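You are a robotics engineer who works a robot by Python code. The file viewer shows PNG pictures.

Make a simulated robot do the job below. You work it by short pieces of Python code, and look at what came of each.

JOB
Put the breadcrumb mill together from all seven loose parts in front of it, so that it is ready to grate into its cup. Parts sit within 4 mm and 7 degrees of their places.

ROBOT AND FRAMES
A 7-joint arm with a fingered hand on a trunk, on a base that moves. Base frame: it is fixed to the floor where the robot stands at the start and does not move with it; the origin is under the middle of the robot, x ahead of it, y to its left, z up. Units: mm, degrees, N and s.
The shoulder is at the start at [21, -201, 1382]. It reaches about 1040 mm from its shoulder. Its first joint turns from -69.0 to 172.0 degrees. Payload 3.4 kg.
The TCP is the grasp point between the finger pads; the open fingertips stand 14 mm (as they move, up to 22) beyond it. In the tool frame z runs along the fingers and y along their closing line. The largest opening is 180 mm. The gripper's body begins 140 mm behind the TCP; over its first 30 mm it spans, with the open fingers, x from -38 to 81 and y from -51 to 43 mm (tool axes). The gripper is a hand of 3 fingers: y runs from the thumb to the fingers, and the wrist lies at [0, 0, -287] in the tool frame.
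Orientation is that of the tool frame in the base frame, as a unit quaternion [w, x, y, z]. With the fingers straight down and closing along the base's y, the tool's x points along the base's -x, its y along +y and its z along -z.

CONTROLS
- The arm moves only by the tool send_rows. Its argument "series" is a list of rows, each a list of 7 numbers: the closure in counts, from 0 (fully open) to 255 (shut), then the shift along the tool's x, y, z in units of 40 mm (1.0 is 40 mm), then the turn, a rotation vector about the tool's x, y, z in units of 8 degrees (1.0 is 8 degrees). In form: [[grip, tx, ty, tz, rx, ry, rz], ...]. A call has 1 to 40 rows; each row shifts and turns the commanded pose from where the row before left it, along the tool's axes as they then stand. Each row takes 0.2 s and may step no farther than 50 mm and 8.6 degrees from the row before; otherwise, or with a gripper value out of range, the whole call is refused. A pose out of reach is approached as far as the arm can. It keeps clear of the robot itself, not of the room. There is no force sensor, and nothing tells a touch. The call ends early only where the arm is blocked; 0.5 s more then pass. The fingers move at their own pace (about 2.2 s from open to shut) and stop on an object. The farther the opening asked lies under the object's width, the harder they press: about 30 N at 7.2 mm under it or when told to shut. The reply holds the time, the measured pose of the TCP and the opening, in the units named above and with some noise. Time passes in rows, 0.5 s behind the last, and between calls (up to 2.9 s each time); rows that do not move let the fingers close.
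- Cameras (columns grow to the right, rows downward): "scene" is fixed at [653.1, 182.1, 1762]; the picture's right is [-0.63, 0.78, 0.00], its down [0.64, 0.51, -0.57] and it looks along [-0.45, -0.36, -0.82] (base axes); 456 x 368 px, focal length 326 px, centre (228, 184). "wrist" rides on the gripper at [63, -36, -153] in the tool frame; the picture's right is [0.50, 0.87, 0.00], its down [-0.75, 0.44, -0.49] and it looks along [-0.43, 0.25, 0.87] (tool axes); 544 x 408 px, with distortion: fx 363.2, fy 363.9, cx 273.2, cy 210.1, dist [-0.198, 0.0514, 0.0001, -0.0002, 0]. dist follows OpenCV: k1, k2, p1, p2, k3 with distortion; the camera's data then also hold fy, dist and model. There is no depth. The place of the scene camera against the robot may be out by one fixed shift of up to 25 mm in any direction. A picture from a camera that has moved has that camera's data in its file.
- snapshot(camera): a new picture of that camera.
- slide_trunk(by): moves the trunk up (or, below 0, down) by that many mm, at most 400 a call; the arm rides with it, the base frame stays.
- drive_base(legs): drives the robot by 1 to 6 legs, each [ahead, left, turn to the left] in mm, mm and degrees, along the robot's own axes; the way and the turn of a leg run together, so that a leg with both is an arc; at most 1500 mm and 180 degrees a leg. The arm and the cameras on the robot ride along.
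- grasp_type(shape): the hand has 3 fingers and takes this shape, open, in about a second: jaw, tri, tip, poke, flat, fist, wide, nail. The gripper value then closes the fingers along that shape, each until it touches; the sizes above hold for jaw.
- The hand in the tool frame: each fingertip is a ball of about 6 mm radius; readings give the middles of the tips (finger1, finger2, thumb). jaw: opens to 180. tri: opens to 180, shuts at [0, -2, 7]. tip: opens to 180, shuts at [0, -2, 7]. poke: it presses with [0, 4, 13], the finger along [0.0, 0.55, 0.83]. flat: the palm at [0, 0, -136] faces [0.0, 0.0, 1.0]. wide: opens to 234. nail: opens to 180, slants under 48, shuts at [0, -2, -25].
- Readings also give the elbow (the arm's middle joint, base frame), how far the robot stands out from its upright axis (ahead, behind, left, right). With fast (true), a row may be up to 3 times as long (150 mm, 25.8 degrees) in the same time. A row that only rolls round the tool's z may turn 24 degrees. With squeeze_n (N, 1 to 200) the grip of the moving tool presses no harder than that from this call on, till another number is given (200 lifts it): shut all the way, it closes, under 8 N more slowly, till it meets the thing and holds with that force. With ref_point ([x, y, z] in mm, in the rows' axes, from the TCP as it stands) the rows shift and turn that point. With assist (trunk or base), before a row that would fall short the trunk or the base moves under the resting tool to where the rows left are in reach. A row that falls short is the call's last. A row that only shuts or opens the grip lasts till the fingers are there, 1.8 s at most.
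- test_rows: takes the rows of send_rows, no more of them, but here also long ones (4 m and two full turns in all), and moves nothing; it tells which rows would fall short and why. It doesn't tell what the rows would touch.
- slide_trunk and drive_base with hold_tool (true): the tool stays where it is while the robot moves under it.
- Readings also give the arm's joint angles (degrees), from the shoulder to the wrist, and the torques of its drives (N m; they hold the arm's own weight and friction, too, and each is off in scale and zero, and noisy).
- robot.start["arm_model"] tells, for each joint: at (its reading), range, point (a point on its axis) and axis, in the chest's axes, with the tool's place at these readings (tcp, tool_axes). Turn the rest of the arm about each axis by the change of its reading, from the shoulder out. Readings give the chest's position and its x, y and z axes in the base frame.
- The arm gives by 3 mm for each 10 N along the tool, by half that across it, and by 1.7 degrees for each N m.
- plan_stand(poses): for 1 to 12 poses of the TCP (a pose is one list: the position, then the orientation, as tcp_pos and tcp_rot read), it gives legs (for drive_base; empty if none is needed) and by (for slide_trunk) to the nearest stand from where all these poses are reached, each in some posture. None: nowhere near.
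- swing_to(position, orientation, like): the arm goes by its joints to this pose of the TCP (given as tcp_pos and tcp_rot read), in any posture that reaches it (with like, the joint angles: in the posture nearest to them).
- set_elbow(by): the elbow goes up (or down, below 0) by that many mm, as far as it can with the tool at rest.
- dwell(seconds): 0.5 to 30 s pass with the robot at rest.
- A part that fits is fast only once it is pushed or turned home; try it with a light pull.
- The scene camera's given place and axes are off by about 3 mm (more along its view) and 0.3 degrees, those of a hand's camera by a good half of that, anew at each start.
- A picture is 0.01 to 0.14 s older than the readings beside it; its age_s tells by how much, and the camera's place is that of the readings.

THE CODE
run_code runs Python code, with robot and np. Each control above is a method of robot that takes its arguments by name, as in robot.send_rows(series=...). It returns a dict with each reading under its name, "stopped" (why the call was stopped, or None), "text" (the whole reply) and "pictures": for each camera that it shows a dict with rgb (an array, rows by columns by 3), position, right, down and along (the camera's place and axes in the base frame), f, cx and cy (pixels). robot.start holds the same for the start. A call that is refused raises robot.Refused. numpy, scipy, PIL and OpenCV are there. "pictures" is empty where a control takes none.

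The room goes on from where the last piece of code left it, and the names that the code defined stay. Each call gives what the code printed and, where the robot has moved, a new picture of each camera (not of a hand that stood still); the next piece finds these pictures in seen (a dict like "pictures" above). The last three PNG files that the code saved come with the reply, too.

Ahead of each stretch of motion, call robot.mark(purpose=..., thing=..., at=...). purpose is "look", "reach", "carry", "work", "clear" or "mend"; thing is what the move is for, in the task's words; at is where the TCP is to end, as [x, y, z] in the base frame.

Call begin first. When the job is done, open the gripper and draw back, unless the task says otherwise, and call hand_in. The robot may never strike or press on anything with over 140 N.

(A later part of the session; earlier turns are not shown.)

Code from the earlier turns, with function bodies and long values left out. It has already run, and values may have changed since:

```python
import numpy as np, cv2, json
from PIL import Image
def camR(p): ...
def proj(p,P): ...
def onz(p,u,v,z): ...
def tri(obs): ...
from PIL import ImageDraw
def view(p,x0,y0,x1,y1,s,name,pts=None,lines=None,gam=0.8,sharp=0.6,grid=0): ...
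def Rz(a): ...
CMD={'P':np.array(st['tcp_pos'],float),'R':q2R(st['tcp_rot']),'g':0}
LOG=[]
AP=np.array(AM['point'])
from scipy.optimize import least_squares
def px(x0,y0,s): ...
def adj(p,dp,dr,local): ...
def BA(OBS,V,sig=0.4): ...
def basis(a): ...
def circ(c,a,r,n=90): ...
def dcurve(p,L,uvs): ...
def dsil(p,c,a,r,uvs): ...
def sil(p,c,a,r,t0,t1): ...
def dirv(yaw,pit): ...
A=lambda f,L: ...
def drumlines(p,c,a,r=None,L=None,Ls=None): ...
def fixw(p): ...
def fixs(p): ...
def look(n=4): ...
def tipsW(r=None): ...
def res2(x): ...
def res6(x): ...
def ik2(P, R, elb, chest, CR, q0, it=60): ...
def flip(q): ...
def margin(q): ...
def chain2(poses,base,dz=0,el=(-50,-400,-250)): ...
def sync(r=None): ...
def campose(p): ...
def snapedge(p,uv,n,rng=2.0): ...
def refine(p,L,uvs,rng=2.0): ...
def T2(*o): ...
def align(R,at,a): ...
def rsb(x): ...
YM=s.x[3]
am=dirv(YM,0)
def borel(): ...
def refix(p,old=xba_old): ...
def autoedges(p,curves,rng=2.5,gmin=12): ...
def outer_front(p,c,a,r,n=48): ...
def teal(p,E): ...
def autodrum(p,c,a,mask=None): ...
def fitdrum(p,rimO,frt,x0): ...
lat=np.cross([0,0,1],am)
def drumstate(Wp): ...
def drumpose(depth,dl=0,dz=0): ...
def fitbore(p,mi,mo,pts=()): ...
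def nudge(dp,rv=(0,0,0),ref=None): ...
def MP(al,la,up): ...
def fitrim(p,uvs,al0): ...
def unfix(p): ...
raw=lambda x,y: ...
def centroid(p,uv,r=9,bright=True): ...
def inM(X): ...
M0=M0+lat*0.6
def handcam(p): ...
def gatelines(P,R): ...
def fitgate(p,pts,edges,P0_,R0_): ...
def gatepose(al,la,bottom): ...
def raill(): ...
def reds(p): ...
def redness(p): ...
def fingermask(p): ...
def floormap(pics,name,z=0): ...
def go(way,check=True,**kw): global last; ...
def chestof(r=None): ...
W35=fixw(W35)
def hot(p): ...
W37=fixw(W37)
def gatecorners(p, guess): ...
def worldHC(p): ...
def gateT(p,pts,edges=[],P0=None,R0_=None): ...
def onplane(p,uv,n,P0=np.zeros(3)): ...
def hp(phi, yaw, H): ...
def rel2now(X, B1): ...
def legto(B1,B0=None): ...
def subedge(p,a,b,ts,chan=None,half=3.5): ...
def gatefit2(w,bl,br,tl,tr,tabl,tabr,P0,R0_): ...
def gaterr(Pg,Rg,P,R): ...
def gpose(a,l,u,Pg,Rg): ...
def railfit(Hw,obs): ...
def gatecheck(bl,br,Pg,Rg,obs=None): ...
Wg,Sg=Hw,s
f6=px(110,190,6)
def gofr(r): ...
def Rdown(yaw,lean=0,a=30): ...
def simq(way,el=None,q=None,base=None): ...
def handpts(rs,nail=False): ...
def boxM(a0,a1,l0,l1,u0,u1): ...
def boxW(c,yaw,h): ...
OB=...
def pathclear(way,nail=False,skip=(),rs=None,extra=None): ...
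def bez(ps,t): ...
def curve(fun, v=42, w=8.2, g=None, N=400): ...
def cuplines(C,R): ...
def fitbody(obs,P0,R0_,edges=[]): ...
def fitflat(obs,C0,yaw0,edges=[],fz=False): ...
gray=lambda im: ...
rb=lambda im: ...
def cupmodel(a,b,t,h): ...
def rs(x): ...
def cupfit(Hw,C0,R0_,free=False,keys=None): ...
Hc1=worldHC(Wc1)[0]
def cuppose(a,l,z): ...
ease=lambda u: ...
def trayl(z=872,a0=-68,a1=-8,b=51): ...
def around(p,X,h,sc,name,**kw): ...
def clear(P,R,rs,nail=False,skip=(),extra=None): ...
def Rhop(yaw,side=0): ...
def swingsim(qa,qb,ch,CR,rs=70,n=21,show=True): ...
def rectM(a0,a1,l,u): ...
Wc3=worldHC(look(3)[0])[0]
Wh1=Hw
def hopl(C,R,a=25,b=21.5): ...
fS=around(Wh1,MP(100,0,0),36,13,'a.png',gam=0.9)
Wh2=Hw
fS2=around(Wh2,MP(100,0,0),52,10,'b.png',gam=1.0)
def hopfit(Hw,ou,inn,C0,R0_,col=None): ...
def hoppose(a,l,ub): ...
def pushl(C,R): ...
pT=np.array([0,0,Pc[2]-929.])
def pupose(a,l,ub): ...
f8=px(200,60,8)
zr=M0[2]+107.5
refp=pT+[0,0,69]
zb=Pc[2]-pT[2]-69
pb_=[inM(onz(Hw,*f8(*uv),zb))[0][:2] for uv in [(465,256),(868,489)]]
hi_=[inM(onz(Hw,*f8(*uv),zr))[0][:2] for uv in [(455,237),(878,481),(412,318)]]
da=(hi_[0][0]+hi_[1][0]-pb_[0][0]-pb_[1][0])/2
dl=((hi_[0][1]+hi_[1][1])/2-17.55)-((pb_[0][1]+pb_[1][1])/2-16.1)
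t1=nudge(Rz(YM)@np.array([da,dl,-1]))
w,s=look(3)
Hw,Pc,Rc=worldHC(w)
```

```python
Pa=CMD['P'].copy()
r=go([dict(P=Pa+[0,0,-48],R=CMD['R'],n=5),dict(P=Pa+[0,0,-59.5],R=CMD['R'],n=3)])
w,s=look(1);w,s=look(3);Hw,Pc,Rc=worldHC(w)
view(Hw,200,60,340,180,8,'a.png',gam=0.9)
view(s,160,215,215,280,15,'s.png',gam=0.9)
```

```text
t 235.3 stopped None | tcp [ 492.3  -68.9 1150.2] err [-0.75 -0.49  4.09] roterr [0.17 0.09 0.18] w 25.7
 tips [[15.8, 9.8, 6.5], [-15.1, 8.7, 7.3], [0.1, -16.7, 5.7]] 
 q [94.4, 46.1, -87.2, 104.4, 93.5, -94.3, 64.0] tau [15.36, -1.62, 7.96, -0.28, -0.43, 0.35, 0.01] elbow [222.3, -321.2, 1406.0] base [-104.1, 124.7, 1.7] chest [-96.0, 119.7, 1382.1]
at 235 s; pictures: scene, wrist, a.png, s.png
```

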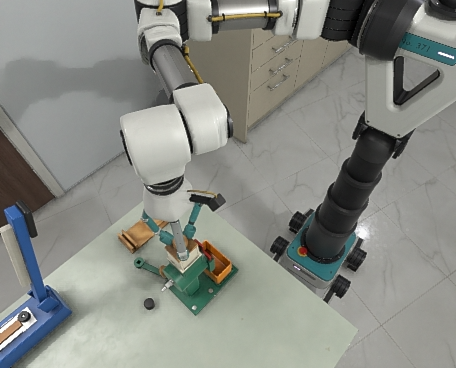

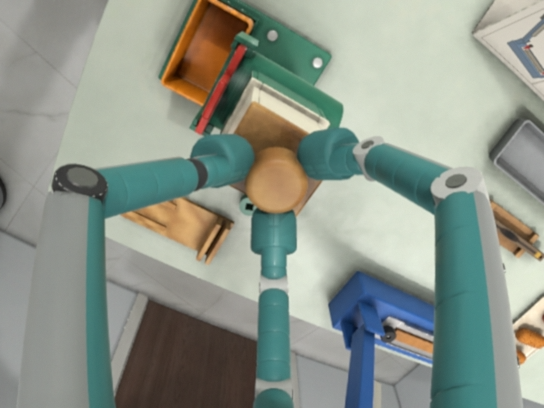

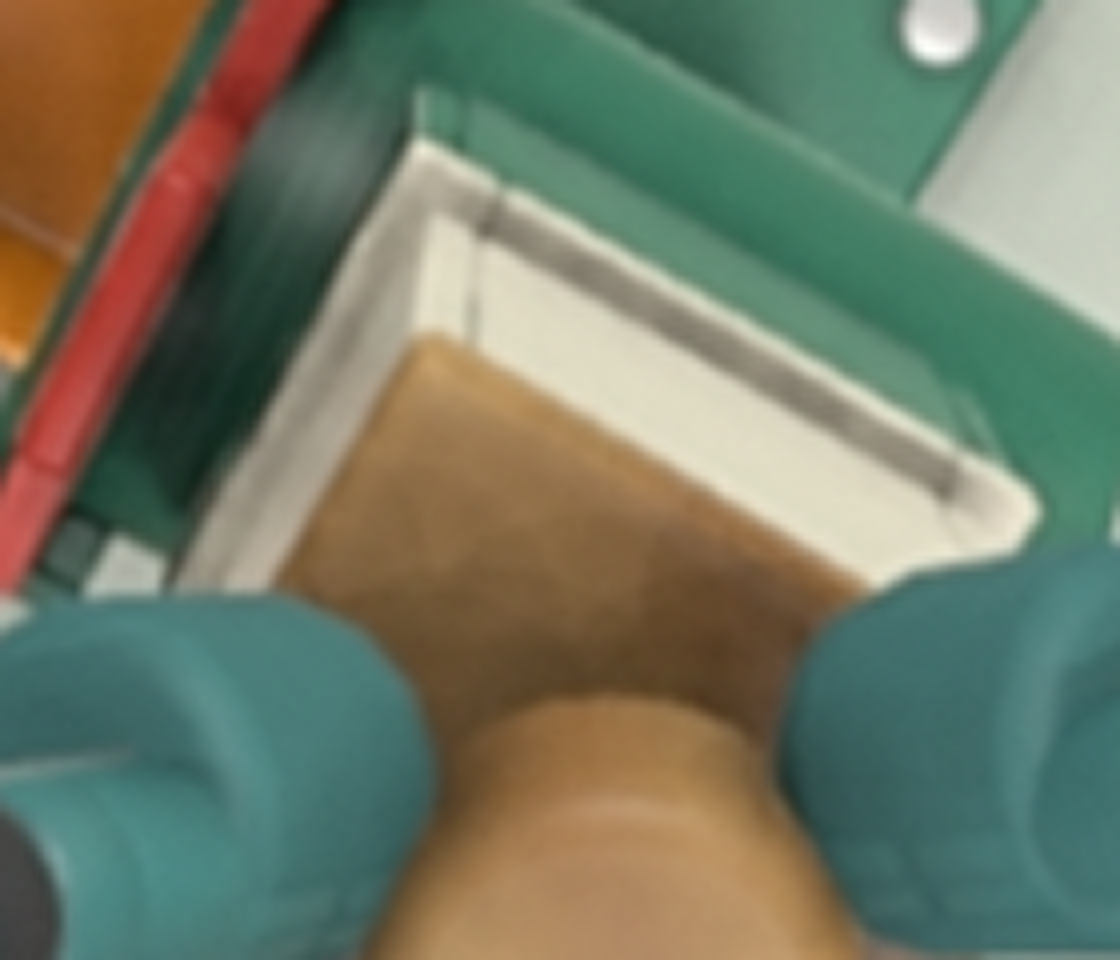

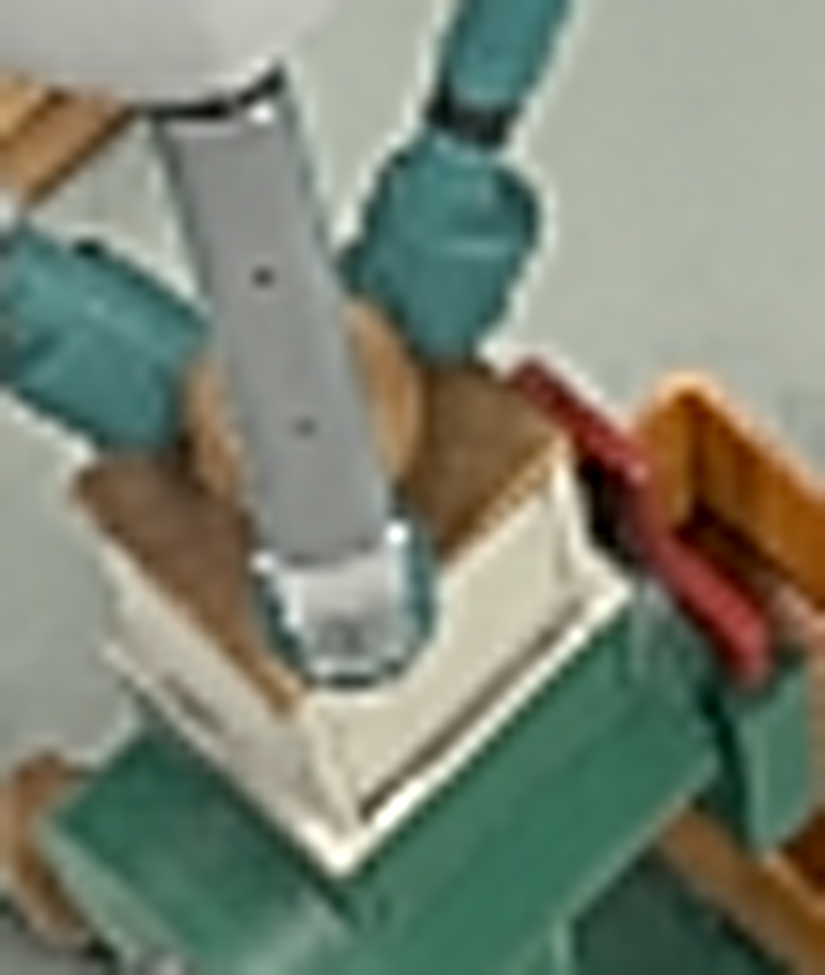

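```python
fK1=around(Hc1,[530,-185,880],62,8,'a.png',gam=0.7)
fK3=around(Wc3,[535,-200,875],40,12,'b.png',gam=0.7)
fK2=around(Wh1,[541,-226,875],22,20,'c.png',gam=0.7)
```

```text
a.png origin 21 166 scale 8
b.png origin 321 110 scale 12
c.png origin 155 240 scale 20
at 235 s; pictures: a.png, b.png, c.png
```

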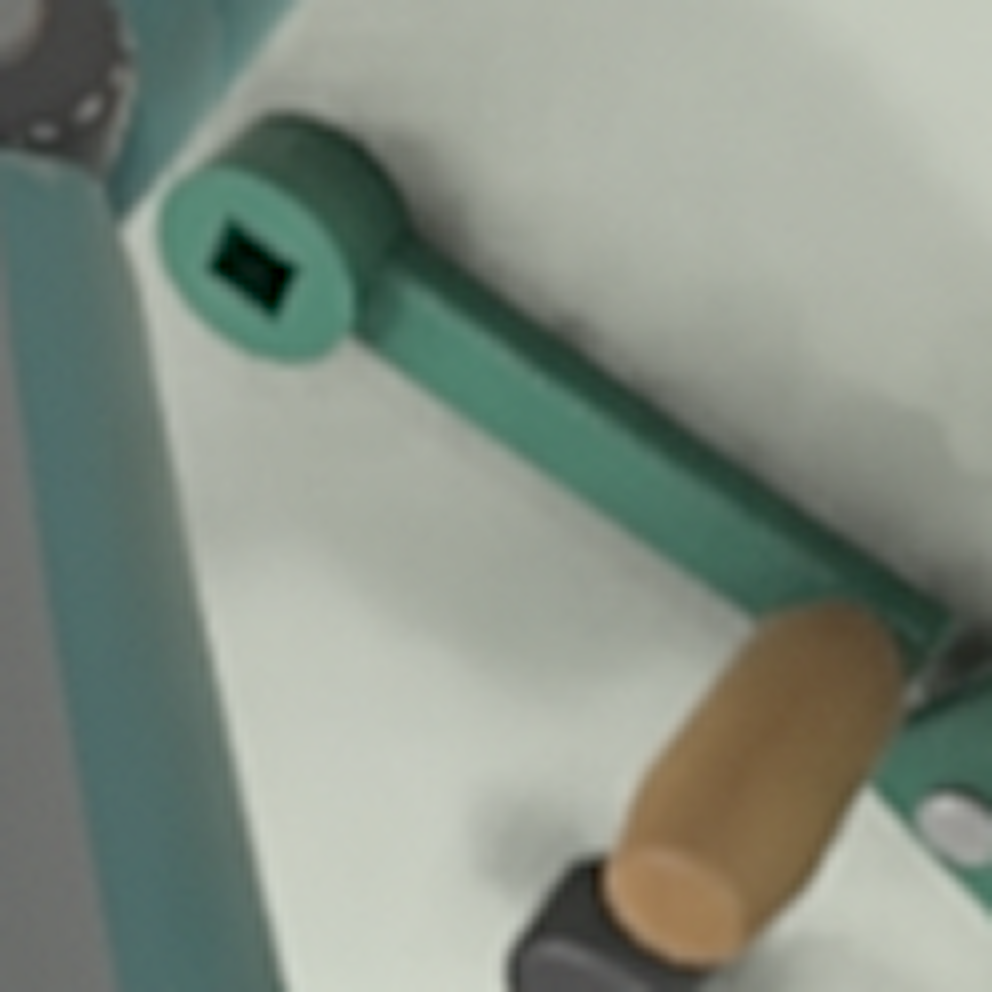

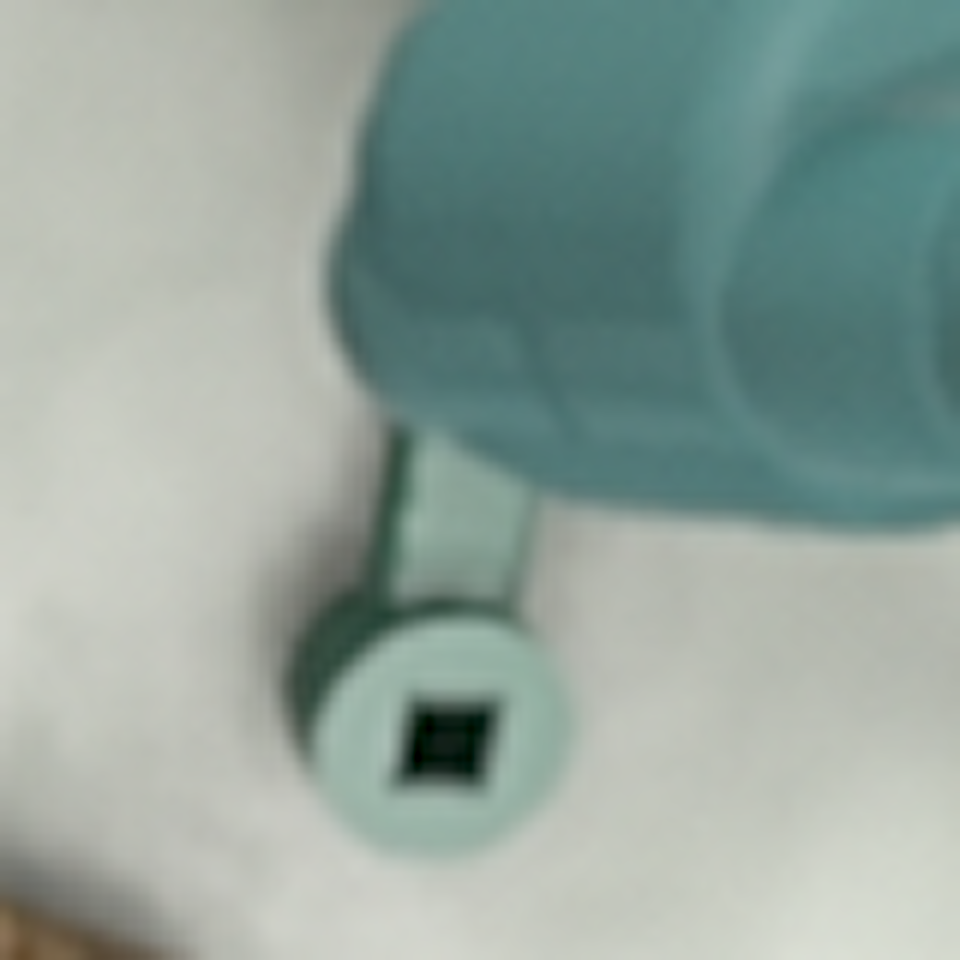

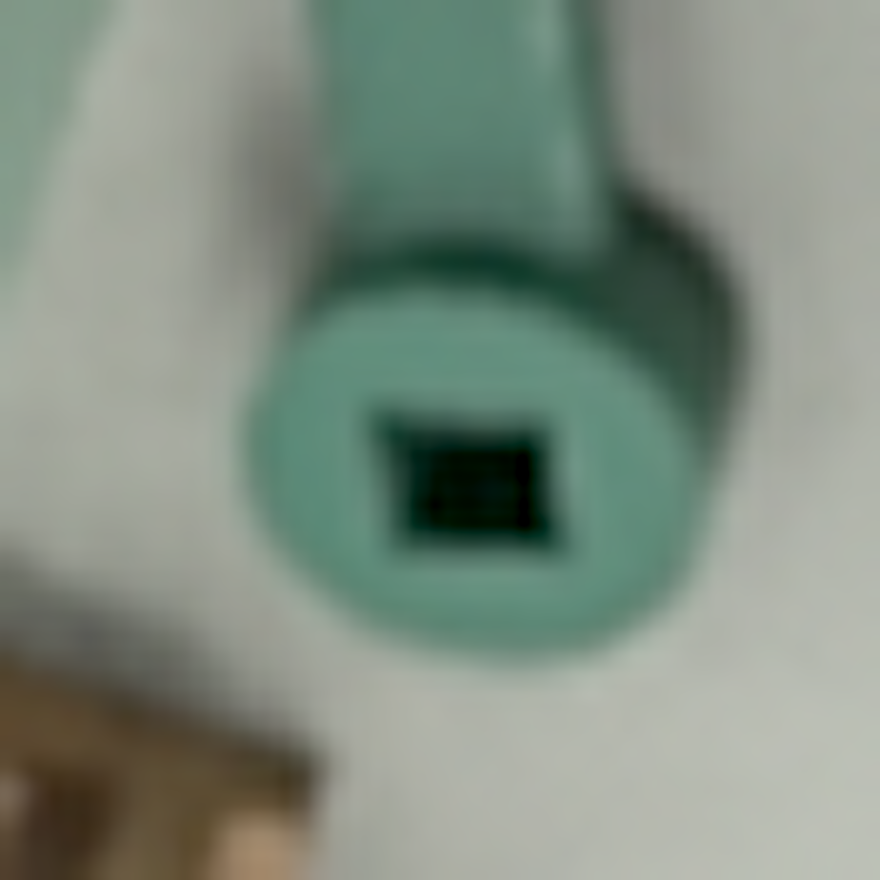

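```python
hub=tri([(Hc1,*fK1(254,268)),(Wc3,*fK3(444,741)),(Wh1,*fK2(467,483))]);print('hub',hub)
zt_=875.5
sq=np.array([onz(Hc1,*fK1(*uv),zt_) for uv in [(229,215),(301,266),(277,322),(205,268)]]);print(sq,np.linalg.norm(sq-np.roll(sq,1,0),axis=1))
sq3=np.array([onz(Wc3,*fK3(*uv),zt_) for uv in [(408,697),(503,697),(482,788),(390,788)]]);print(np.linalg.norm(sq3-np.roll(sq3,1,0),axis=1),[np.degrees(np.arctan2(d[1],d[0])).round(1) for d in sq3-np.roll(sq3,1,0)])
c=sq.mean(0)
print('hub r',[np.linalg.norm(onz(Hc1,*fK1(*uv),zt_)-c).round(1) for uv in [(160,225),(215,168),(353,300),(300,362),(200,318),(310,215)]])
for z in (866,868):
    A1=[onz(Hc1,*fK1(*uv),z) for uv in [(395,275),(800,548),(935,645)]];A2=[onz(Hc1,*fK1(*uv),z) for uv in [(360,340),(755,617)]]
    d=A1[1]-A1[0];d2=A2[1]-A2[0];ya=np.degrees(np.arctan2(d[1],d[0]));print(z,ya,np.degrees(np.arctan2(d2[1],d2[0])),[((X-c)@Rz(ya))[:2] for X in A1+A2])
print('arm foot',[((onz(Hc1,*fK1(*uv),860)-c)@Rz(ya))[:2] for uv in [(412,238),(950,620)]])
hd=tri([(Hc1,*fK1(674,905)),(Sg,*f6(322,482))]);print('handle top',hd,(hd[0]-c)@Rz(ya))
for z in (905,910,915): print(z,(onz(Hc1,*fK1(674,905),z)-c)@Rz(ya))
# shaft: fit the square's roll and size in the two close views
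def sqc(a,h,roll,k):
    an=np.radians(roll+45+90*k);return np.array([a,h*np.sqrt(2)*np.cos(an),h*np.sqrt(2)*np.sin(an)])
ob=[(Wh2,0,0,fS2(297,428)),(Wh2,0,1,fS2(247,632)),(Wh2,0,3,fS2(345,300)),(Wh2,1,0,fS2(672,540)),(Wh2,1,1,fS2(600,748)),(Wh2,1,3,fS2(693,400))]
def rs(x):
    return np.concatenate([proj(p,MP(*(sqc(x[e],x[2],x[3],k)+[0,x[4],0])))[0]-np.array(uv) for p,e,k,uv in ob])
s_=least_squares(rs,[88,103,5,0,-3]);print(s_.x,s_.fun.round(1),'cam',inM(Wh2['position']))
ob=[(Wh1,0,0,fS(335,388)),(Wh1,0,1,fS(290,578)),(Wh1,1,0,fS(628,478)),(Wh1,1,1,fS(575,672)),(Wh1,1,3,fS(643,412))]
s_=least_squares(rs,[88,103,5,0,-3]);print(s_.x,s_.fun.round(1),'cam',inM(Wh1['position']))
print('pin',[inM(onplane(Wh2,fS2(*uv),(Wh2['position']-MP(110,-3,0))*[0,1,1],MP(110,-3,0)))[0] for uv in [(730,492),(985,560),(930,755),(680,680),(998,620)]])
```

```text
hub (array([ 541.66, -226.54,  874.14]), [2.4, 1.3, 1.1])
[[ 533.92 -231.7   875.5 ]
 [ 530.98 -221.61  875.5 ]
 [ 541.17 -218.48  875.5 ]
 [ 543.73 -229.01  875.5 ]] [10.17 10.51 10.65 10.84]
[10.47 10.3  10.52 10.08] [np.float64(105.0), np.float64(17.7), np.float64(-76.2), np.float64(-162.6)]
hub r [np.float64(13.1), np.float64(13.8), np.float64(13.9), np.float64(13.5), np.float64(13.5), np.float64(13.8)]
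866 106.98038152784059 105.10997084549216 [array([13.66,  2.98]), array([73.47,  2.98]), array([94.16,  1.67]), array([ 13.11, -10.31]), array([ 73.44, -12.28])]
868 106.98038152784062 105.10997084549231 [array([14.17,  5.11]), array([73.53,  5.11]), array([94.06,  3.8 ]), array([13.62, -8.08]), array([ 73.5 , -10.04])]
arm foot [array([12.08,  3.77]), array([94.16,  0.66])]
handle top (array([ 519.89, -140.81,  913.32]), [1.4, 1.4]) [85.84 -7.86 37.82]
905 [ 84.72 -19.85  29.5 ]
910 [ 84.62 -13.08  34.5 ]
915 [84.53 -6.32 39.5 ]
[ 91.04 104.84   4.69 -18.83  -0.25] [ 0.   0.2 -0.7  0.6  0.4  0.  -0.4 -0.3  0.3 -0.8  0.4  0.2] cam [[ 98.03 115.01  86.82]]
[ 92.6  106.3    4.86 -16.1   -0.93] [ 0.3  0.  -0.4  0.  -0.2  0.1 -0.5 -0.3  0.7  0.2] cam [[112.69 134.89 180.72]]
pin [array([107.09,  -0.01,  -4.33]), array([117.3 ,   0.44,  -4.05]), array([117.18,  -4.12,   2.16]), array([107.21,  -4.35,   1.6 ]), array([118.39,  -0.75,  -2.33])]
at 235 s; pictures: none, as the robot has not moved
```

```python
view(Hw,380,0,544,408,3,'a.png',gam=0.9)
view(Wg,200,60,420,200,5,'b.png',gam=0.9)
view(Wc3,200,140,360,260,6,'c.png',gam=0.9)
```

```text
at 235 s; pictures: a.png, b.png, c.png
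```

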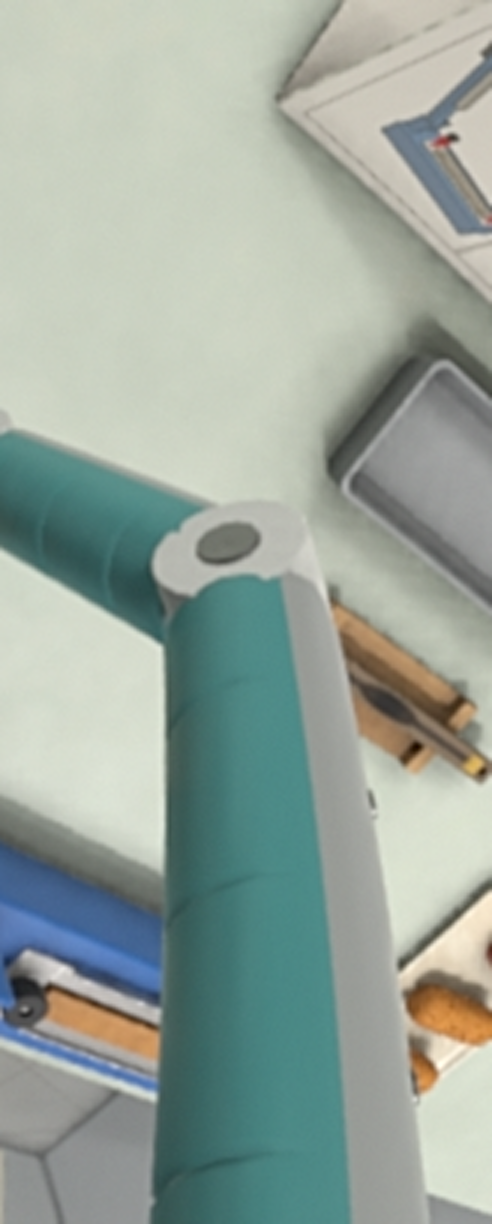

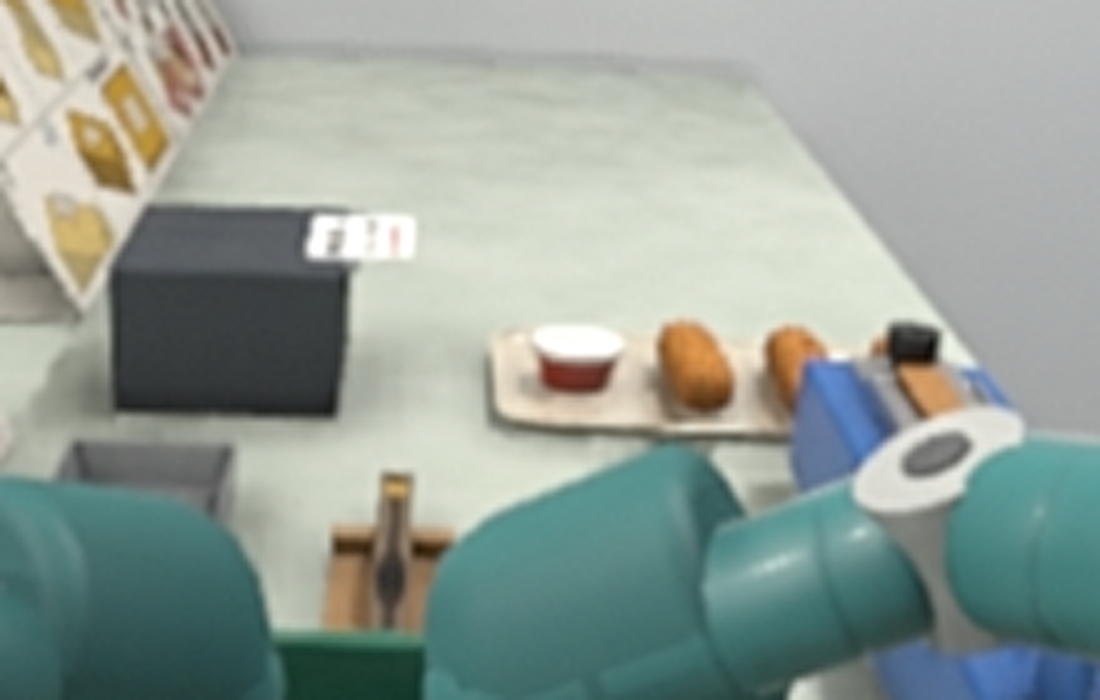

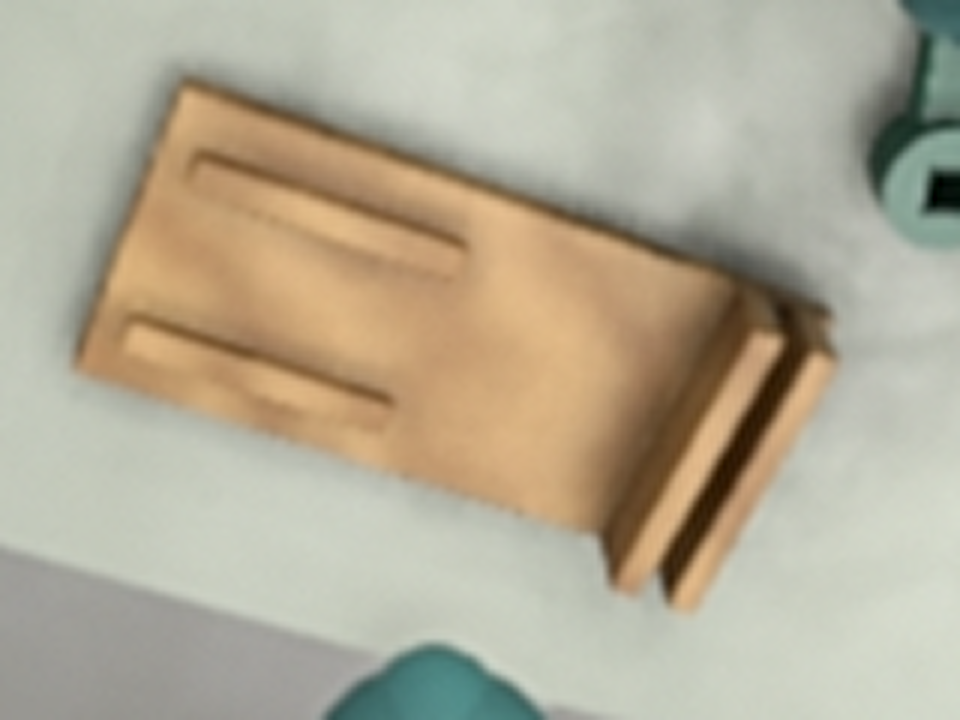

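```python
fa=px(380,0,3);fbb=px(200,60,5);fc=px(200,140,6)
print('tool tip',tri([(Hw,*fa(478,767)),(Wg,*fbb(397,487))]))
print('holder left',tri([(Hw,*fa(470,705)),(Wg,*fbb(335,530))]))
print('holder near',onz(Wh1,452,232,880),onz(Wh1,470,252,880),onz(Wh1,470,236,895))
print('tray',onz(Hw,*fa(440,365),880),onz(Hw,*fa(343,485),880))
bx=[onz(Wg,*fbb(*uv),860) for uv in [(116,412),(336,415)]];print('box',bx,onplane(Wg,fbb(230,275),am,bx[0]))
print('plate',onz(Wg,*fbb(495,420),862),'sealer far',onz(Wg,*fbb(808,362),920))
print('board',[onz(Wc3,*fc(*uv),z) for uv,z in [((182,82),868),((75,370),868),((830,308),860),((838,358),890),((695,612),890)]])
print('card',onz(Hw,*fa(278,98),862))
```

```text
tool tip (array([1030.95, -104.65,  869.51]), [0.8, 0.8])
holder left (array([993.98, -77.45, 865.79]), [1.1, 1.1])
holder near [820.18 -89.93 880.  ] [ 858.02 -107.96  880.  ] [831.45 -80.95 895.  ]
tray [816.73  51.15 880.  ] [811.55 -16.92 880.  ]
box [array([1142.23,   24.18,  860.  ]), array([1141.2 ,  -81.57,  860.  ])] [1138.68  -31.04  929.31]
plate [1133.04 -157.44  862.  ] sealer far [1062.22 -285.12  920.  ]
board [array([ 385.71, -253.97,  868.  ]), array([ 381.93, -323.9 ,  868.  ]), array([ 536.68, -266.67,  860.  ]), array([ 529.4 , -264.01,  890.  ]), array([ 525.66, -332.82,  890.  ])]
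card [685.7  101.53 862.  ]
at 235 s; pictures: none, as the robot has not moved
```

```python
OB['board']=boxW([460,-294,864],-4.3,[76,35.5,4]);OB['slot']=boxW([524,-300,875],-4.3,[11,35.5,15])
OB['holder']=boxW([925,-100,878],-4,[108,28,18]);OB['box']=boxW([1210,-30,895],-4,[70,55,36]);OB['sealer']=boxW([900,-315,897],-4.2,[165,40,38])
OB.pop('pusher',None);OB['knob']=boxM(13,66,-23,23,107,140)
OB['handle']=boxW([519,-144,888],0,[10.5,10.5,29])
def Rins(th,a=-90):
    # hand along -am; the direction that was 'yaw' at the pick points at angle th (from +lat toward +up)
    d=lat*np.cos(np.radians(th))+np.array([0,0,1.])*np.sin(np.radians(th))
    G=np.c_[d,np.cross(am,d),am]
    return G@Rdown(0,0,a)
print(Rins(-107))
def armclear(pts,P,R):
    segs=[(pts[1],pts[3],60),(pts[3],pts[5],52),(pts[5],pts[5]+1e-3,95)];X=[];rr=[]
    for a,b,r_ in segs:
        for t in np.linspace(0,1,9):X.append(a+(b-a)*t);rr.append(r_)
    X=np.array(X);rr=np.array(rr);out={}
    for k,(c,Rb,h) in OB.items():
        d=np.abs((X-c)@Rb)-h;out[k]=(np.linalg.norm(np.maximum(d,0),axis=1)+np.minimum(d.max(1),0)-rr).min()
    k=min(out,key=out.get);return k,round(out[k])
def chestB(B,dz=0):
    CR=Rz(B[2]);return np.array([B[0],B[1],0])+CR@np.array([6,-7,1381+dz]),CR
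def sols(P,R,B,dz=0,els=((0,-400,-300),(100,-400,-100),(200,-300,50))):
    ch,CR=chestB(B,dz);sh=ch+CR@AP[1];out=[]
    for el in els:
        q,e,pts=ik2(np.array(P,float),R,sh+CR@np.array(el,float),ch,CR,np.array([50,45,-60,90,70,-80,40.]),it=40)
        if q[5]>0:q=flip(q)
        out.append((q.round(),round(e),round(margin(q)),round(margin(flip(q))),pts[3].round(),armclear(pts,P,R)))
    return out
for B in ([950,-740,130],[1000,-740,150],[900,-740,110],[1050,-720,180]):
    print('BASE',B)
    for nm,P,R in [('ins',MP(105,0,0),Rins(-107)),('pre',MP(160,0,0),Rins(-107)),('cap',[599.4,-121,876],Rdown(10,0,-90))]:
        for o in sols(P,R,B): print('  ',nm,*o)
```

```text
[[ 0.06 -0.02 -1.  ]
 [ 0.95 -0.29  0.06]
 [-0.29 -0.96  0.  ]]
BASE [950, -740, 130]
   ins [ 33.  34. -34.  70. 141. -33. 100.] 0 23 57 [1115. -308. 1123.] ('holder', 19)
   ins [ 45.  40. -58.  63. 176. -33.  78.] 0 -12 61 [1113. -266. 1177.] ('holder', 19)
   ins [  58.   41.  -85.   56. -153.  -39.   62.] 0 11 54 [1092. -241. 1222.] ('holder', 19)
   pre [ 26.  40. -30.  76. 142. -34. 100.] 0 22 63 [1165. -317. 1123.] ('holder', 19)
   pre [ 41.  47. -58.  69. 180. -35.  76.] 0 -16 67 [1163. -269. 1185.] ('holder', 19)
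   pre [  57.   48.  -88.   62. -149.  -41.   58.] 0 15 50 [1139. -239. 1235.] ('holder', 19)
   cap [ 60.  14. -65.  56.  57. -87. 157.] 0 15 28 [ 922. -293. 1202.] ('knob', -6)
   cap [ 69.  18. -85.  58.  74. -78. 162.] 0 10 37 [ 927. -267. 1249.] ('knob', -6)
   cap [  79.   17. -107.   59.   91.  -67.  163.] 0 9 40 [ 913. -257. 1302.] ('knob', -6)
BASE [1000, -740, 150]
   ins [ 14.  48. -16.  77. 154. -26.  92.] 0 10 67 [1139. -264. 1136.] ('holder', 19)
   ins [  29.   58.  -46.   68. -163.  -31.   63.] 0 1 55 [1124. -218. 1198.] ('holder', 19)
   ins [  48.   61.  -80.   63. -135.  -40.   48.] 0 29 40 [1096. -195. 1243.] ('holder', 19)
   pre [  4.  52.  -9.  82. 159. -28.  89.] 0 5 62 [1187. -271. 1144.] ('holder', 19)
   pre [  21.   64.  -44.   73. -156.  -35.   58.] 0 8 50 [1167. -218. 1216.] ('holder', 19)
   pre [  44.   67.  -81.   69. -131.  -43.   45.] 0 33 37 [1137. -193. 1259.] ('holder', 19)
   cap [ 51.  34. -53.  69.  56. -89. 164.] 0 8 26 [ 943. -249. 1188.] ('knob', -6)
   cap [ 64.  40. -80.  71.  74. -77. 170.] 0 2 38 [ 944. -216. 1253.] ('knob', -6)
   cap [  82.   39. -111.   71.   93.  -62.  172.] 0 0 36 [ 919. -207. 1326.] ('knob', -6)
BASE [900, -740, 110]
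   ins [ 44.  16. -42.  55. 132. -45. 101.] 0 32 39 [1064. -356. 1129.] ('holder', 19)
   ins [ 52.  19. -61.  50. 159. -43.  88.] 0 5 42 [1071. -326. 1169.] ('holder', 19)
   ins [  61.   19.  -82.   43. -175.  -45.   76.] 0 -11 41 [1059. -305. 1206.] ('holder', 19)
   pre [ 40.  23. -41.  63. 134. -45. 102.] 0 30 46 [1117. -365. 1123.] ('holder', 19)
   pre [ 51.  27. -64.  57. 163. -43.  87.] 0 1 50 [1125. -328. 1171.] ('holder', 19)
   pre [  62.   27.  -88.   51. -168.  -46.   73.] 0 -4 49 [1110. -301. 1216.] ('holder', 19)
   cap [ 66.  -9. -77.  36.  63. -80. 145.] 0 14 14 [ 874. -354. 1237.] ('knob', -6)
   cap [ 71.  -8. -91.  38.  77. -76. 148.] 0 15 15 [ 879. -342. 1257.] ('knob', -6)
   cap [  75.   -8. -104.   38.   91.  -71.  148.] 0 15 15 [ 875. -336. 1279.] ('knob', -6)
BASE [1050, -720, 180]
   ins [ 32.  85. -96.  72. -92. -64.  30.] 0 51 22 [ 995. -139. 1330.] ('holder', 19)
   ins [  49.   85. -116.   72.  -90.  -66.   30.] 0 31 22 [ 987. -139. 1334.] ('holder', 19)
   ins [  67.   84. -137.   72.  -87.  -68.   31.] 0 10 10 [ 974. -140. 1339.] ('holder', 19)
   pre [  35.   89. -107.   76.  -90.  -72.   29.] 0 40 21 [1009. -136. 1347.] ('holder', 19)
   pre [  42.   89. -115.   76.  -90.  -72.   29.] 0 32 21 [1008. -136. 1347.] ('holder', 19)
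   pre [  49.   88. -122.   76.  -89.  -72.   29.] 0 25 21 [1007. -136. 1348.] ('holder', 19)
   cap [  9.  54.  -6.  87.  55. -93. 171.] 0 1 22 [ 956. -209. 1164.] ('knob', -6)
   cap [  29.   75.  -49.   89.   77.  -71. -179.] 0 -7 44 [ 945. -155. 1285.] ('knob', -6)
   cap [  59.   78.  -87.   89.   84.  -63. -178.] 0 -6 52 [ 927. -150. 1329.] ('knob', -6)
at 235 s; pictures: none, as the robot has not moved
```

```python
cands=[(r_['time'],fixw(r_['pictures']['wrist'])) for r_ in LOG if 'wrist' in r_.get('pictures',{})]
for nm in ['W30','W31','W32','W33','W34','W35','W36','W37','W38','W39']: cands.append((nm,globals()[nm]))
def vis(p,X):
    d=np.array(X,float)-p['position'];c=d@camR(p)
    if c[2]<=0 or np.hypot(c[0],c[1])/c[2]>1.1: return None
    uv=proj(p,np.array(X,float))[0];return uv.round() if 0<uv[0]<544 and 0<uv[1]<408 else None
for t_,p in cands:
    a,b=vis(p,[950,-450,0]),vis(p,[950,-900,0])
    if a is not None or b is not None: print(t_,p['position'].round(),a,b)
```

```text
W30 [ 228. -473. 1396.] [275. 270.] [172. 269.]
W31 [ 305. -383. 1446.] [255.  31.] [147.  35.]
W35 [  18. -336.  764.] [162. 191.] [ 27. 169.]
W37 [ -17. -364.  416.] [ 90. 187.] None
at 235 s; pictures: none, as the robot has not moved
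```

```python
def floorgrid(p,name,xs,ys,sc=2):
    view(p,0,0,p['rgb'].shape[1],p['rgb'].shape[0],sc,name,gam=0.75)
    im=Image.open(name);d=ImageDraw.Draw(im)
    for x in xs:
        for y in ys:
            uv=vis(p,[x,y,0])
            if uv is not None:
                u,v=uv*sc;d.ellipse([u-2,v-2,u+2,v+2],fill=(255,0,0));d.text((u+3,v-5),f'{x//100},{y//100}',fill=(200,0,200))
    im.save(name)
floorgrid(W35,'a.png',range(200,1700,200),range(-1400,1,200))
floorgrid(W37,'b.png',range(200,1700,200),range(-1400,1,200))
floorgrid(Hw,'c.png',range(0,1700,200),range(-1400,1,200))
```

```text
at 235 s; pictures: a.png, b.png, c.png
```

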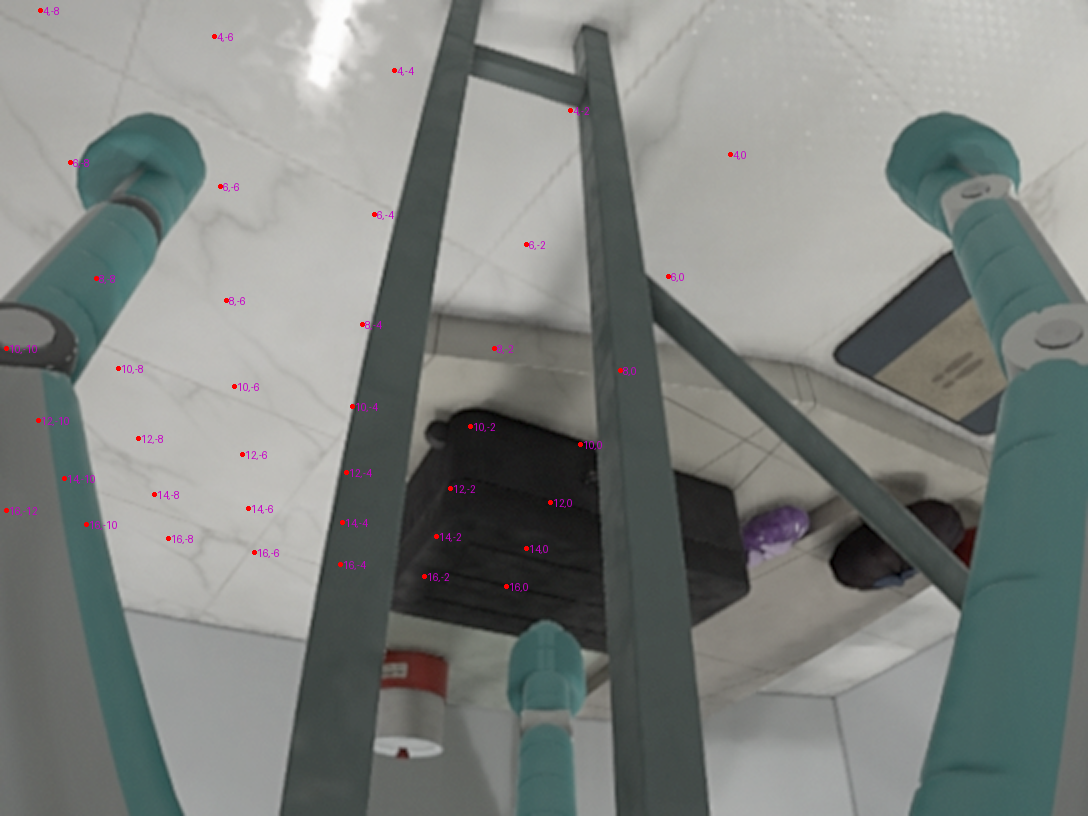

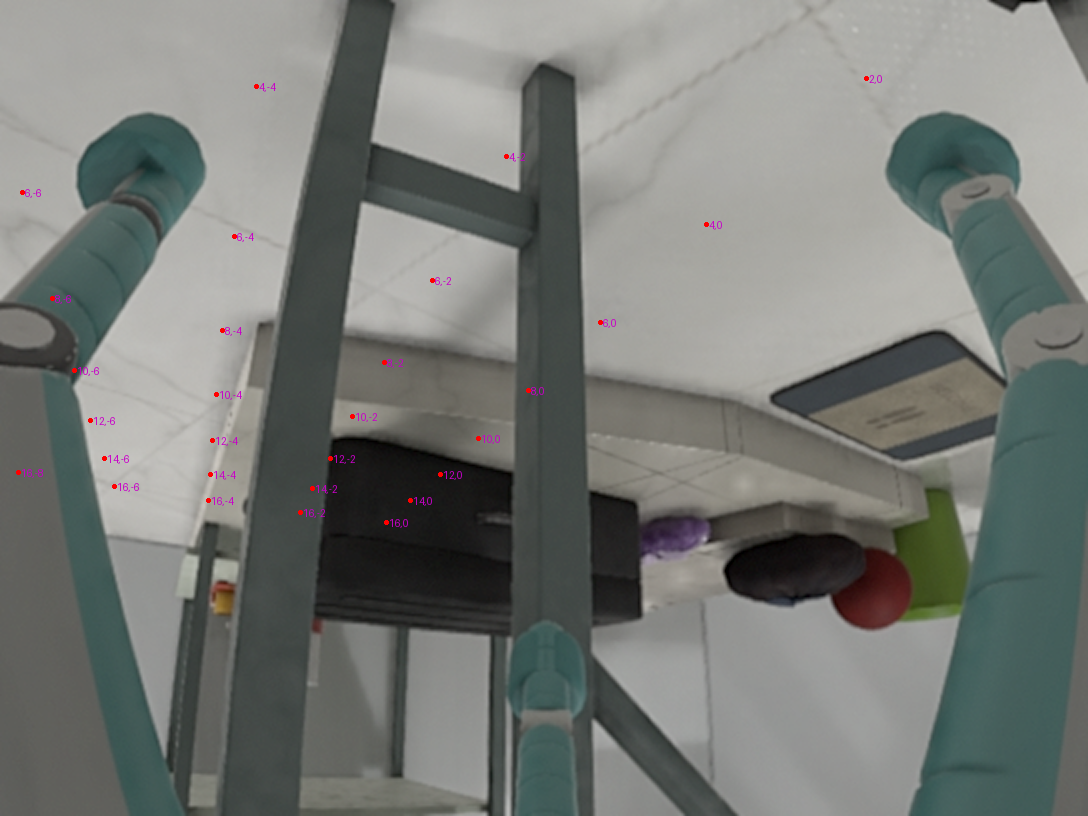

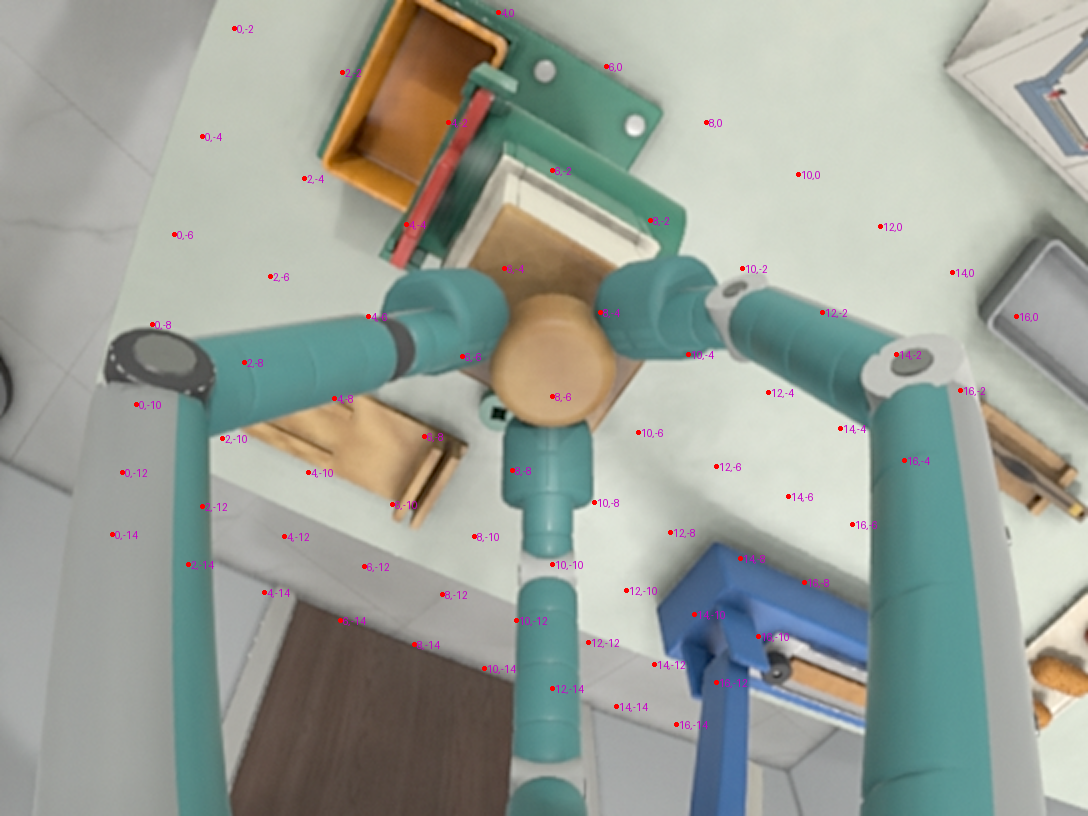

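```python
def swiv(P,R,B,dz,angs,q0=None):
    ch,CR=chestB(B,dz);sh=ch+CR@AP[1];W=np.array(P)-R[:,2]*287;u=(W-sh)/np.linalg.norm(W-sh)
    dn=np.array([0,0,-1.]);dn=dn-u*(dn@u);dn/=np.linalg.norm(dn);rt=np.cross(dn,u);rt*=np.sign(rt@np.cross(u,[0,0,1.]))
    out=[];q=np.array([50,35,-50,70,100,-60,60.]) if q0 is None else q0
    for a in angs:
        el=(sh+W)/2+300*(dn*np.cos(np.radians(a))+rt*np.sin(np.radians(a)))
        q,e,pts=ik2(np.array(P,float),R,el,ch,CR,q,it=45)
        if q[5]>0:q=flip(q)
        X=np.linspace(pts[3],pts[5],12);c,Rb,h=OB['lever'];d=np.abs((X-c)@Rb)-h;lv=np.linalg.norm(np.maximum(d,0),axis=1).min()-50
        out.append((a,q.round(),round(e),round(lv),pts[3].round()))
    return out
def wheelreach(B): return max(B[1]+283*np.sin(np.radians(B[2]+a)) for a in(45,135,225,315))+82
for B,dz in (([950,-760,130],0),([1000,-755,140],0),([1000,-755,140],-80),([1000,-745,150],-60),([980,-760,125],-100)):
    print('BASE',B,dz,'wheel',round(wheelreach(B)))
    for o in swiv(MP(105,0,0),Rins(-107),B,dz,(25,45,65)): print('   ins',*o)
    for o in swiv([599.4,-121,876],Rdown(70,4,-90),B,dz,(45,70,100)): print('   cap',*o)
```

```text
BASE [950, -760, 130] 0 wheel -396
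   ins 25 [ 27.  19.  -5.  69. 104. -49. 114.] 0 119 [1054. -384. 1073.]
   ins 45 [ 30.  27. -19.  67. 121. -41. 109.] 0 133 [1085. -352. 1097.]
   ins 65 [ 36.  34. -34.  64. 142. -36.  98.] 0 142 [1101. -319. 1131.]
   cap 45 [ 58.  11. -60.  52.  48. -87.  94.] 0 7 [ 907. -326. 1195.]
   cap 70 [ 66.  15. -79.  55.  65. -80. 100.] 0 21 [ 917. -299. 1233.]
   cap 100 [  77.   16. -103.   56.   85.  -69.  104.] 0 30 [ 908. -283. 1289.]
BASE [1000, -755, 140] 0 wheel -391
   ins 25 [ 22.  22.   2.  73. 103. -44. 117.] 0 126 [1076. -370. 1064.]
   ins 45 [ 24.  31. -12.  72. 120. -36. 110.] 0 140 [1107. -333. 1091.]
   ins 65 [ 29.  38. -26.  68. 143. -31.  98.] 0 148 [1122. -297. 1126.]
   cap 45 [ 57.  17. -56.  53.  48. -88.  97.] 0 16 [ 917. -308. 1194.]
   cap 70 [ 65.  22. -76.  55.  65. -81. 103.] 0 30 [ 925. -281. 1232.]
   cap 100 [  76.   23. -102.   57.   84.  -70.  107.] 0 38 [ 916. -265. 1289.]
BASE [1000, -755, 140] -80 wheel -391
   ins 25 [ 21.  24.   1.  86.  92. -42. 134.] 0 125 [1089. -363.  988.]
   ins 45 [ 23.  35. -13.  85. 108. -31. 131.] 0 142 [1130. -320. 1023.]
   ins 65 [ 29.  45. -27.  83. 131. -23. 118.] 0 151 [1151. -280. 1070.]
   cap 45 [ 60.  20. -52.  62.  49. -98. 100.] 0 23 [ 926. -290. 1133.]
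   cap 70 [ 69.  26. -73.  65.  66. -89. 106.] 0 40 [ 940. -260. 1182.]
   cap 100 [  83.   27. -101.   66.   87.  -76.  110.] 0 48 [ 934. -245. 1254.]
BASE [1000, -745, 150] -60 wheel -390
   ins 25 [ 10.  25.  15.  92.  92. -43. 134.] 0 124 [1087. -365.  989.]
   ins 45 [  8.  37.   4.  91. 107. -30. 130.] 0 142 [1132. -318. 1026.]
   ins 65 [ 10.  49.  -8.  89. 131. -22. 116.] 0 152 [1155. -272. 1076.]
   cap 45 [  49.   31.  -42.   75.   47. -101.  104.] 0 35 [ 935. -264. 1118.]
   cap 70 [ 60.  40. -65.  77.  64. -90. 112.] 0 56 [ 950. -224. 1179.]
   cap 100 [  80.   43. -100.   78.   83.  -74.  117.] 0 66 [ 940. -202. 1268.]
BASE [980, -760, 125] -100 wheel -399
   ins 25 [ 35.  17. -14.  76.  95. -44. 132.] 0 122 [1080. -371.  996.]
   ins 45 [ 39.  26. -29.  76. 111. -34. 128.] 0 137 [1116. -335. 1027.]
   ins 65 [ 46.  33. -44.  73. 133. -28. 116.] 0 146 [1136. -303. 1069.]
   cap 45 [ 70.   2. -64.  45.  54. -92.  93.] 0 1 [ 905. -334. 1163.]
   cap 70 [ 76.   5. -81.  47.  70. -86.  97.] 0 12 [ 914. -316. 1192.]
   cap 100 [  84.    5. -101.   48.   90.  -78.   99.] 0 17 [ 912. -308. 1236.]
at 235 s; pictures: none, as the robot has not moved
```

```python
for B,dz in (([1050,-738,160],0),([1050,-738,160],-60),([1090,-720,170],0),([1090,-720,170],-60),([1110,-700,180],0)):
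    print('BASE',B,dz,'wheel',round(wheelreach(B)))
    for o in swiv(MP(105,0,0),Rins(-107),B,dz,(25,45,65)): print('   ins',*o)
    for o in swiv(MP(170,0,0),Rins(-107),B,dz,(45,)): print('   pre',*o)
    for o in swiv([599.4,-121,876],Rdown(-110,4,-90+180),B,dz,(45,70,100)): print('   cap',*o)
```

```text
BASE [1050, -738, 160] 0 wheel -400
   ins 25 [  6.  24.  23.  85.  99. -41. 122.] 0 130 [1093. -358. 1043.]
   ins 45 [  3.  35.  13.  84. 116. -31. 116.] 0 144 [1129. -312. 1074.]
   ins 65 [  3.  45.   2.  80. 141. -25. 101.] 0 152 [1146. -268. 1115.]
   pre 45 [ -7.  34.  21.  91. 117. -34. 116.] 0 178 [1182. -332. 1070.]
   cap 45 [ 44.  36. -35.  64.  53. -92.  99.] 0 62 [ 939. -257. 1172.]
   cap 70 [ 53.  44. -58.  66.  69. -82. 105.] 0 80 [ 949. -222. 1221.]
   cap 100 [ 71.  48. -92.  67.  88. -69. 109.] 0 91 [ 938. -201. 1291.]
BASE [1050, -738, 160] -60 wheel -400
   ins 25 [  5.  26.  23.  94.  90. -40. 136.] 0 129 [1101. -351.  987.]
   ins 45 [  1.  38.  13.  93. 104. -27. 133.] 0 146 [1144. -302. 1024.]
   ins 65 [ -0.  49.   4.  91. 128. -18. 119.] 0 154 [1165. -255. 1074.]
   pre 45 [-10.  37.  22. 100. 109. -30. 131.] 0 179 [1199. -319. 1025.]
   cap 45 [ 46.  39. -33.  71.  54. -99. 102.] 0 66 [ 943. -244. 1128.]
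   cap 70 [ 56.  48. -57.  72.  71. -88. 108.] 0 86 [ 958. -208. 1184.]
   cap 100 [ 77.  52. -93.  73.  90. -73. 111.] 0 96 [ 950. -188. 1263.]
BASE [1090, -720, 170] 0 wheel -406
   ins 25 [ -1.  24.  32.  89.  97. -38. 124.] 0 134 [1106. -346. 1038.]
   ins 45 [ -6.  34.  23.  88. 113. -27. 119.] 0 148 [1141. -297. 1069.]
   ins 65 [ -9.  44.  15.  84. 140. -21. 102.] 0 154 [1157. -250. 1111.]
   pre 45 [-16.  32.  30.  94. 117. -29. 117.] 0 180 [1198. -312. 1072.]
   cap 45 [ 36.  42. -25.  68.  52. -93. 103.] 0 71 [ 947. -239. 1164.]
   cap 70 [ 45.  52. -48.  70.  68. -83. 109.] 0 90 [ 957. -201. 1217.]
   cap 100 [ 65.  58. -85.  71.  87. -69. 112.] 0 100 [ 944. -178. 1289.]
BASE [1090, -720, 170] -60 wheel -406
   ins 25 [ -3.  26.  31.  97.  88. -35. 139.] 0 136 [1120. -332.  985.]
   ins 45 [ -8.  36.  24.  97.  99. -24. 137.] 0 149 [1155. -286. 1019.]
   ins 65 [-13.  47.  17.  95. 123. -14. 123.] 0 155 [1175. -236. 1070.]
   pre 45 [-22.  39.  30. 103. 114. -21. 129.] 0 180 [1224. -279. 1046.]
   cap 45 [  38.   45.  -23.   74.   54. -100.  105.] 0 75 [ 950. -226. 1121.]
   cap 70 [ 48.  55. -47.  76.  71. -88. 112.] 0 96 [ 964. -186. 1180.]
   cap 100 [ 72.  61. -87.  77.  89. -74. 115.] 0 104 [ 956. -166. 1260.]
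BASE [1110, -700, 180] 0 wheel -418
   ins 25 [ -8.  21.  43.  94.  96. -36. 126.] 0 136 [1113. -340. 1033.]
   ins 45 [-16.  30.  36.  93. 111. -26. 121.] 0 149 [1146. -292. 1064.]
   ins 65 [-21.  39.  30.  90. 138. -19. 103.] 0 155 [1163. -241. 1107.]
   pre 45 [-26.  28.  41.  99. 119. -27. 116.] 0 180 [1205. -300. 1075.]
   cap 45 [ 22.  47.  -9.  76.  51. -95. 106.] 0 78 [ 953. -221. 1150.]
   cap 70 [ 27.  59. -30.  77.  67. -84. 113.] 0 100 [ 964. -177. 1210.]
   cap 100 [ 50.  69. -68.  78.  84. -69. 117.] 0 109 [ 950. -151. 1286.]
at 235 s; pictures: none, as the robot has not moved
```

```python
hubC=np.array([541.3,-226.5,874.5]);ckY=106.0
Rck=Rdown(ckY+3,0,-90);Pck=hubC+[0,0,1.2]
Pa,Ra=CMD['P'].copy(),CMD['R'].copy()
P1=Pa+[0,0,34];g1=gofr(33);Ppre=Pck+[0,0,45]
yaw0=np.degrees(np.arctan2(Ra[1,1],Ra[0,1]));print(yaw0)
way=[dict(P=Pa+[0,0,3],R=Ra,g=g1,n=1),dict(P=Pa+[0,0,3],R=Ra,g=g1,n=1),dict(P=P1,R=Ra,g=g1,n=2)]+curve(lambda u:(bez([P1,P1+[5,-60,25],[525,-235,1190],Ppre+[0,0,80],Ppre],u),Rdown(yaw0+(ckY+3-yaw0)*min(1,u*1.15),0,-90)),v=38,g=g1)
print(len(way),pathclear(way[3:]));print(sorted([(k,round(v)) for k,v in clear(Pck,Rck,30).items()],key=lambda kv:kv[1])[:5])
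way[0]['P']=Pa
robot.mark(purpose='reach',thing='crank',at=[float(x) for x in Pck])
r=go(way)
w,s=look(1);w,s=look(4);Hw,Pc,Rc=worldHC(w);Wk1=Hw
def crankl(C,R):
    q=np.array([[x,y,0] for x,y in[(1,1),(1,-1),(-1,-1),(-1,1),(1,1)]])*5.25
    arm=np.array([[12,7,-6.5],[94,7,-6.5],[94,-7,-6.5],[12,-7,-6.5]])
    return [C+L@R.T for L in (q,circ([0,0,0],[0,0,1],13.6),circ([0,0,-14.5],[0,0,1],13.6),arm,circ([84.6,0,42],[0,0,1],8))]
view(Hw,60,0,400,300,3,'a.png',lines=crankl(hubC,Rz(ckY)),pts=tipsW(),gam=0.8)
view(s,150,205,215,285,12,'s.png',gam=0.9)
```

```text
-4.064231565438286
19 {'knob': (21, 0), 'slot': (22, 15), 'lever': (40, 14), 'board': (41, 15), 'table': (47, 15)}
[('table', 2), ('board', 6), ('slot', 6), ('handle', 46), ('lever', 58)]
t 241.0 stopped None | tcp [ 541.2 -226.5  921.8] err [-0.1  0.   1.1] roterr [0.17 0.38 0.  ] w 53.0
 tips [[28.5, 16.6, 7.3], [-27.8, 16.7, 7.3], [0.7, -33.2, 7.6]] 
 q [77.3, 49.1, -95.2, 81.4, 83.6, -74.4, -73.9] tau [20.46, 3.36, 9.93, 0.74, -0.96, 0.11, 0.17] elbow [202.3, -341.3, 1314.5] base [-104.1, 124.7, 1.7] chest [-92.9, 119.0, 1378.3]
at 241 s; pictures: scene, wrist, a.png, s.png
```

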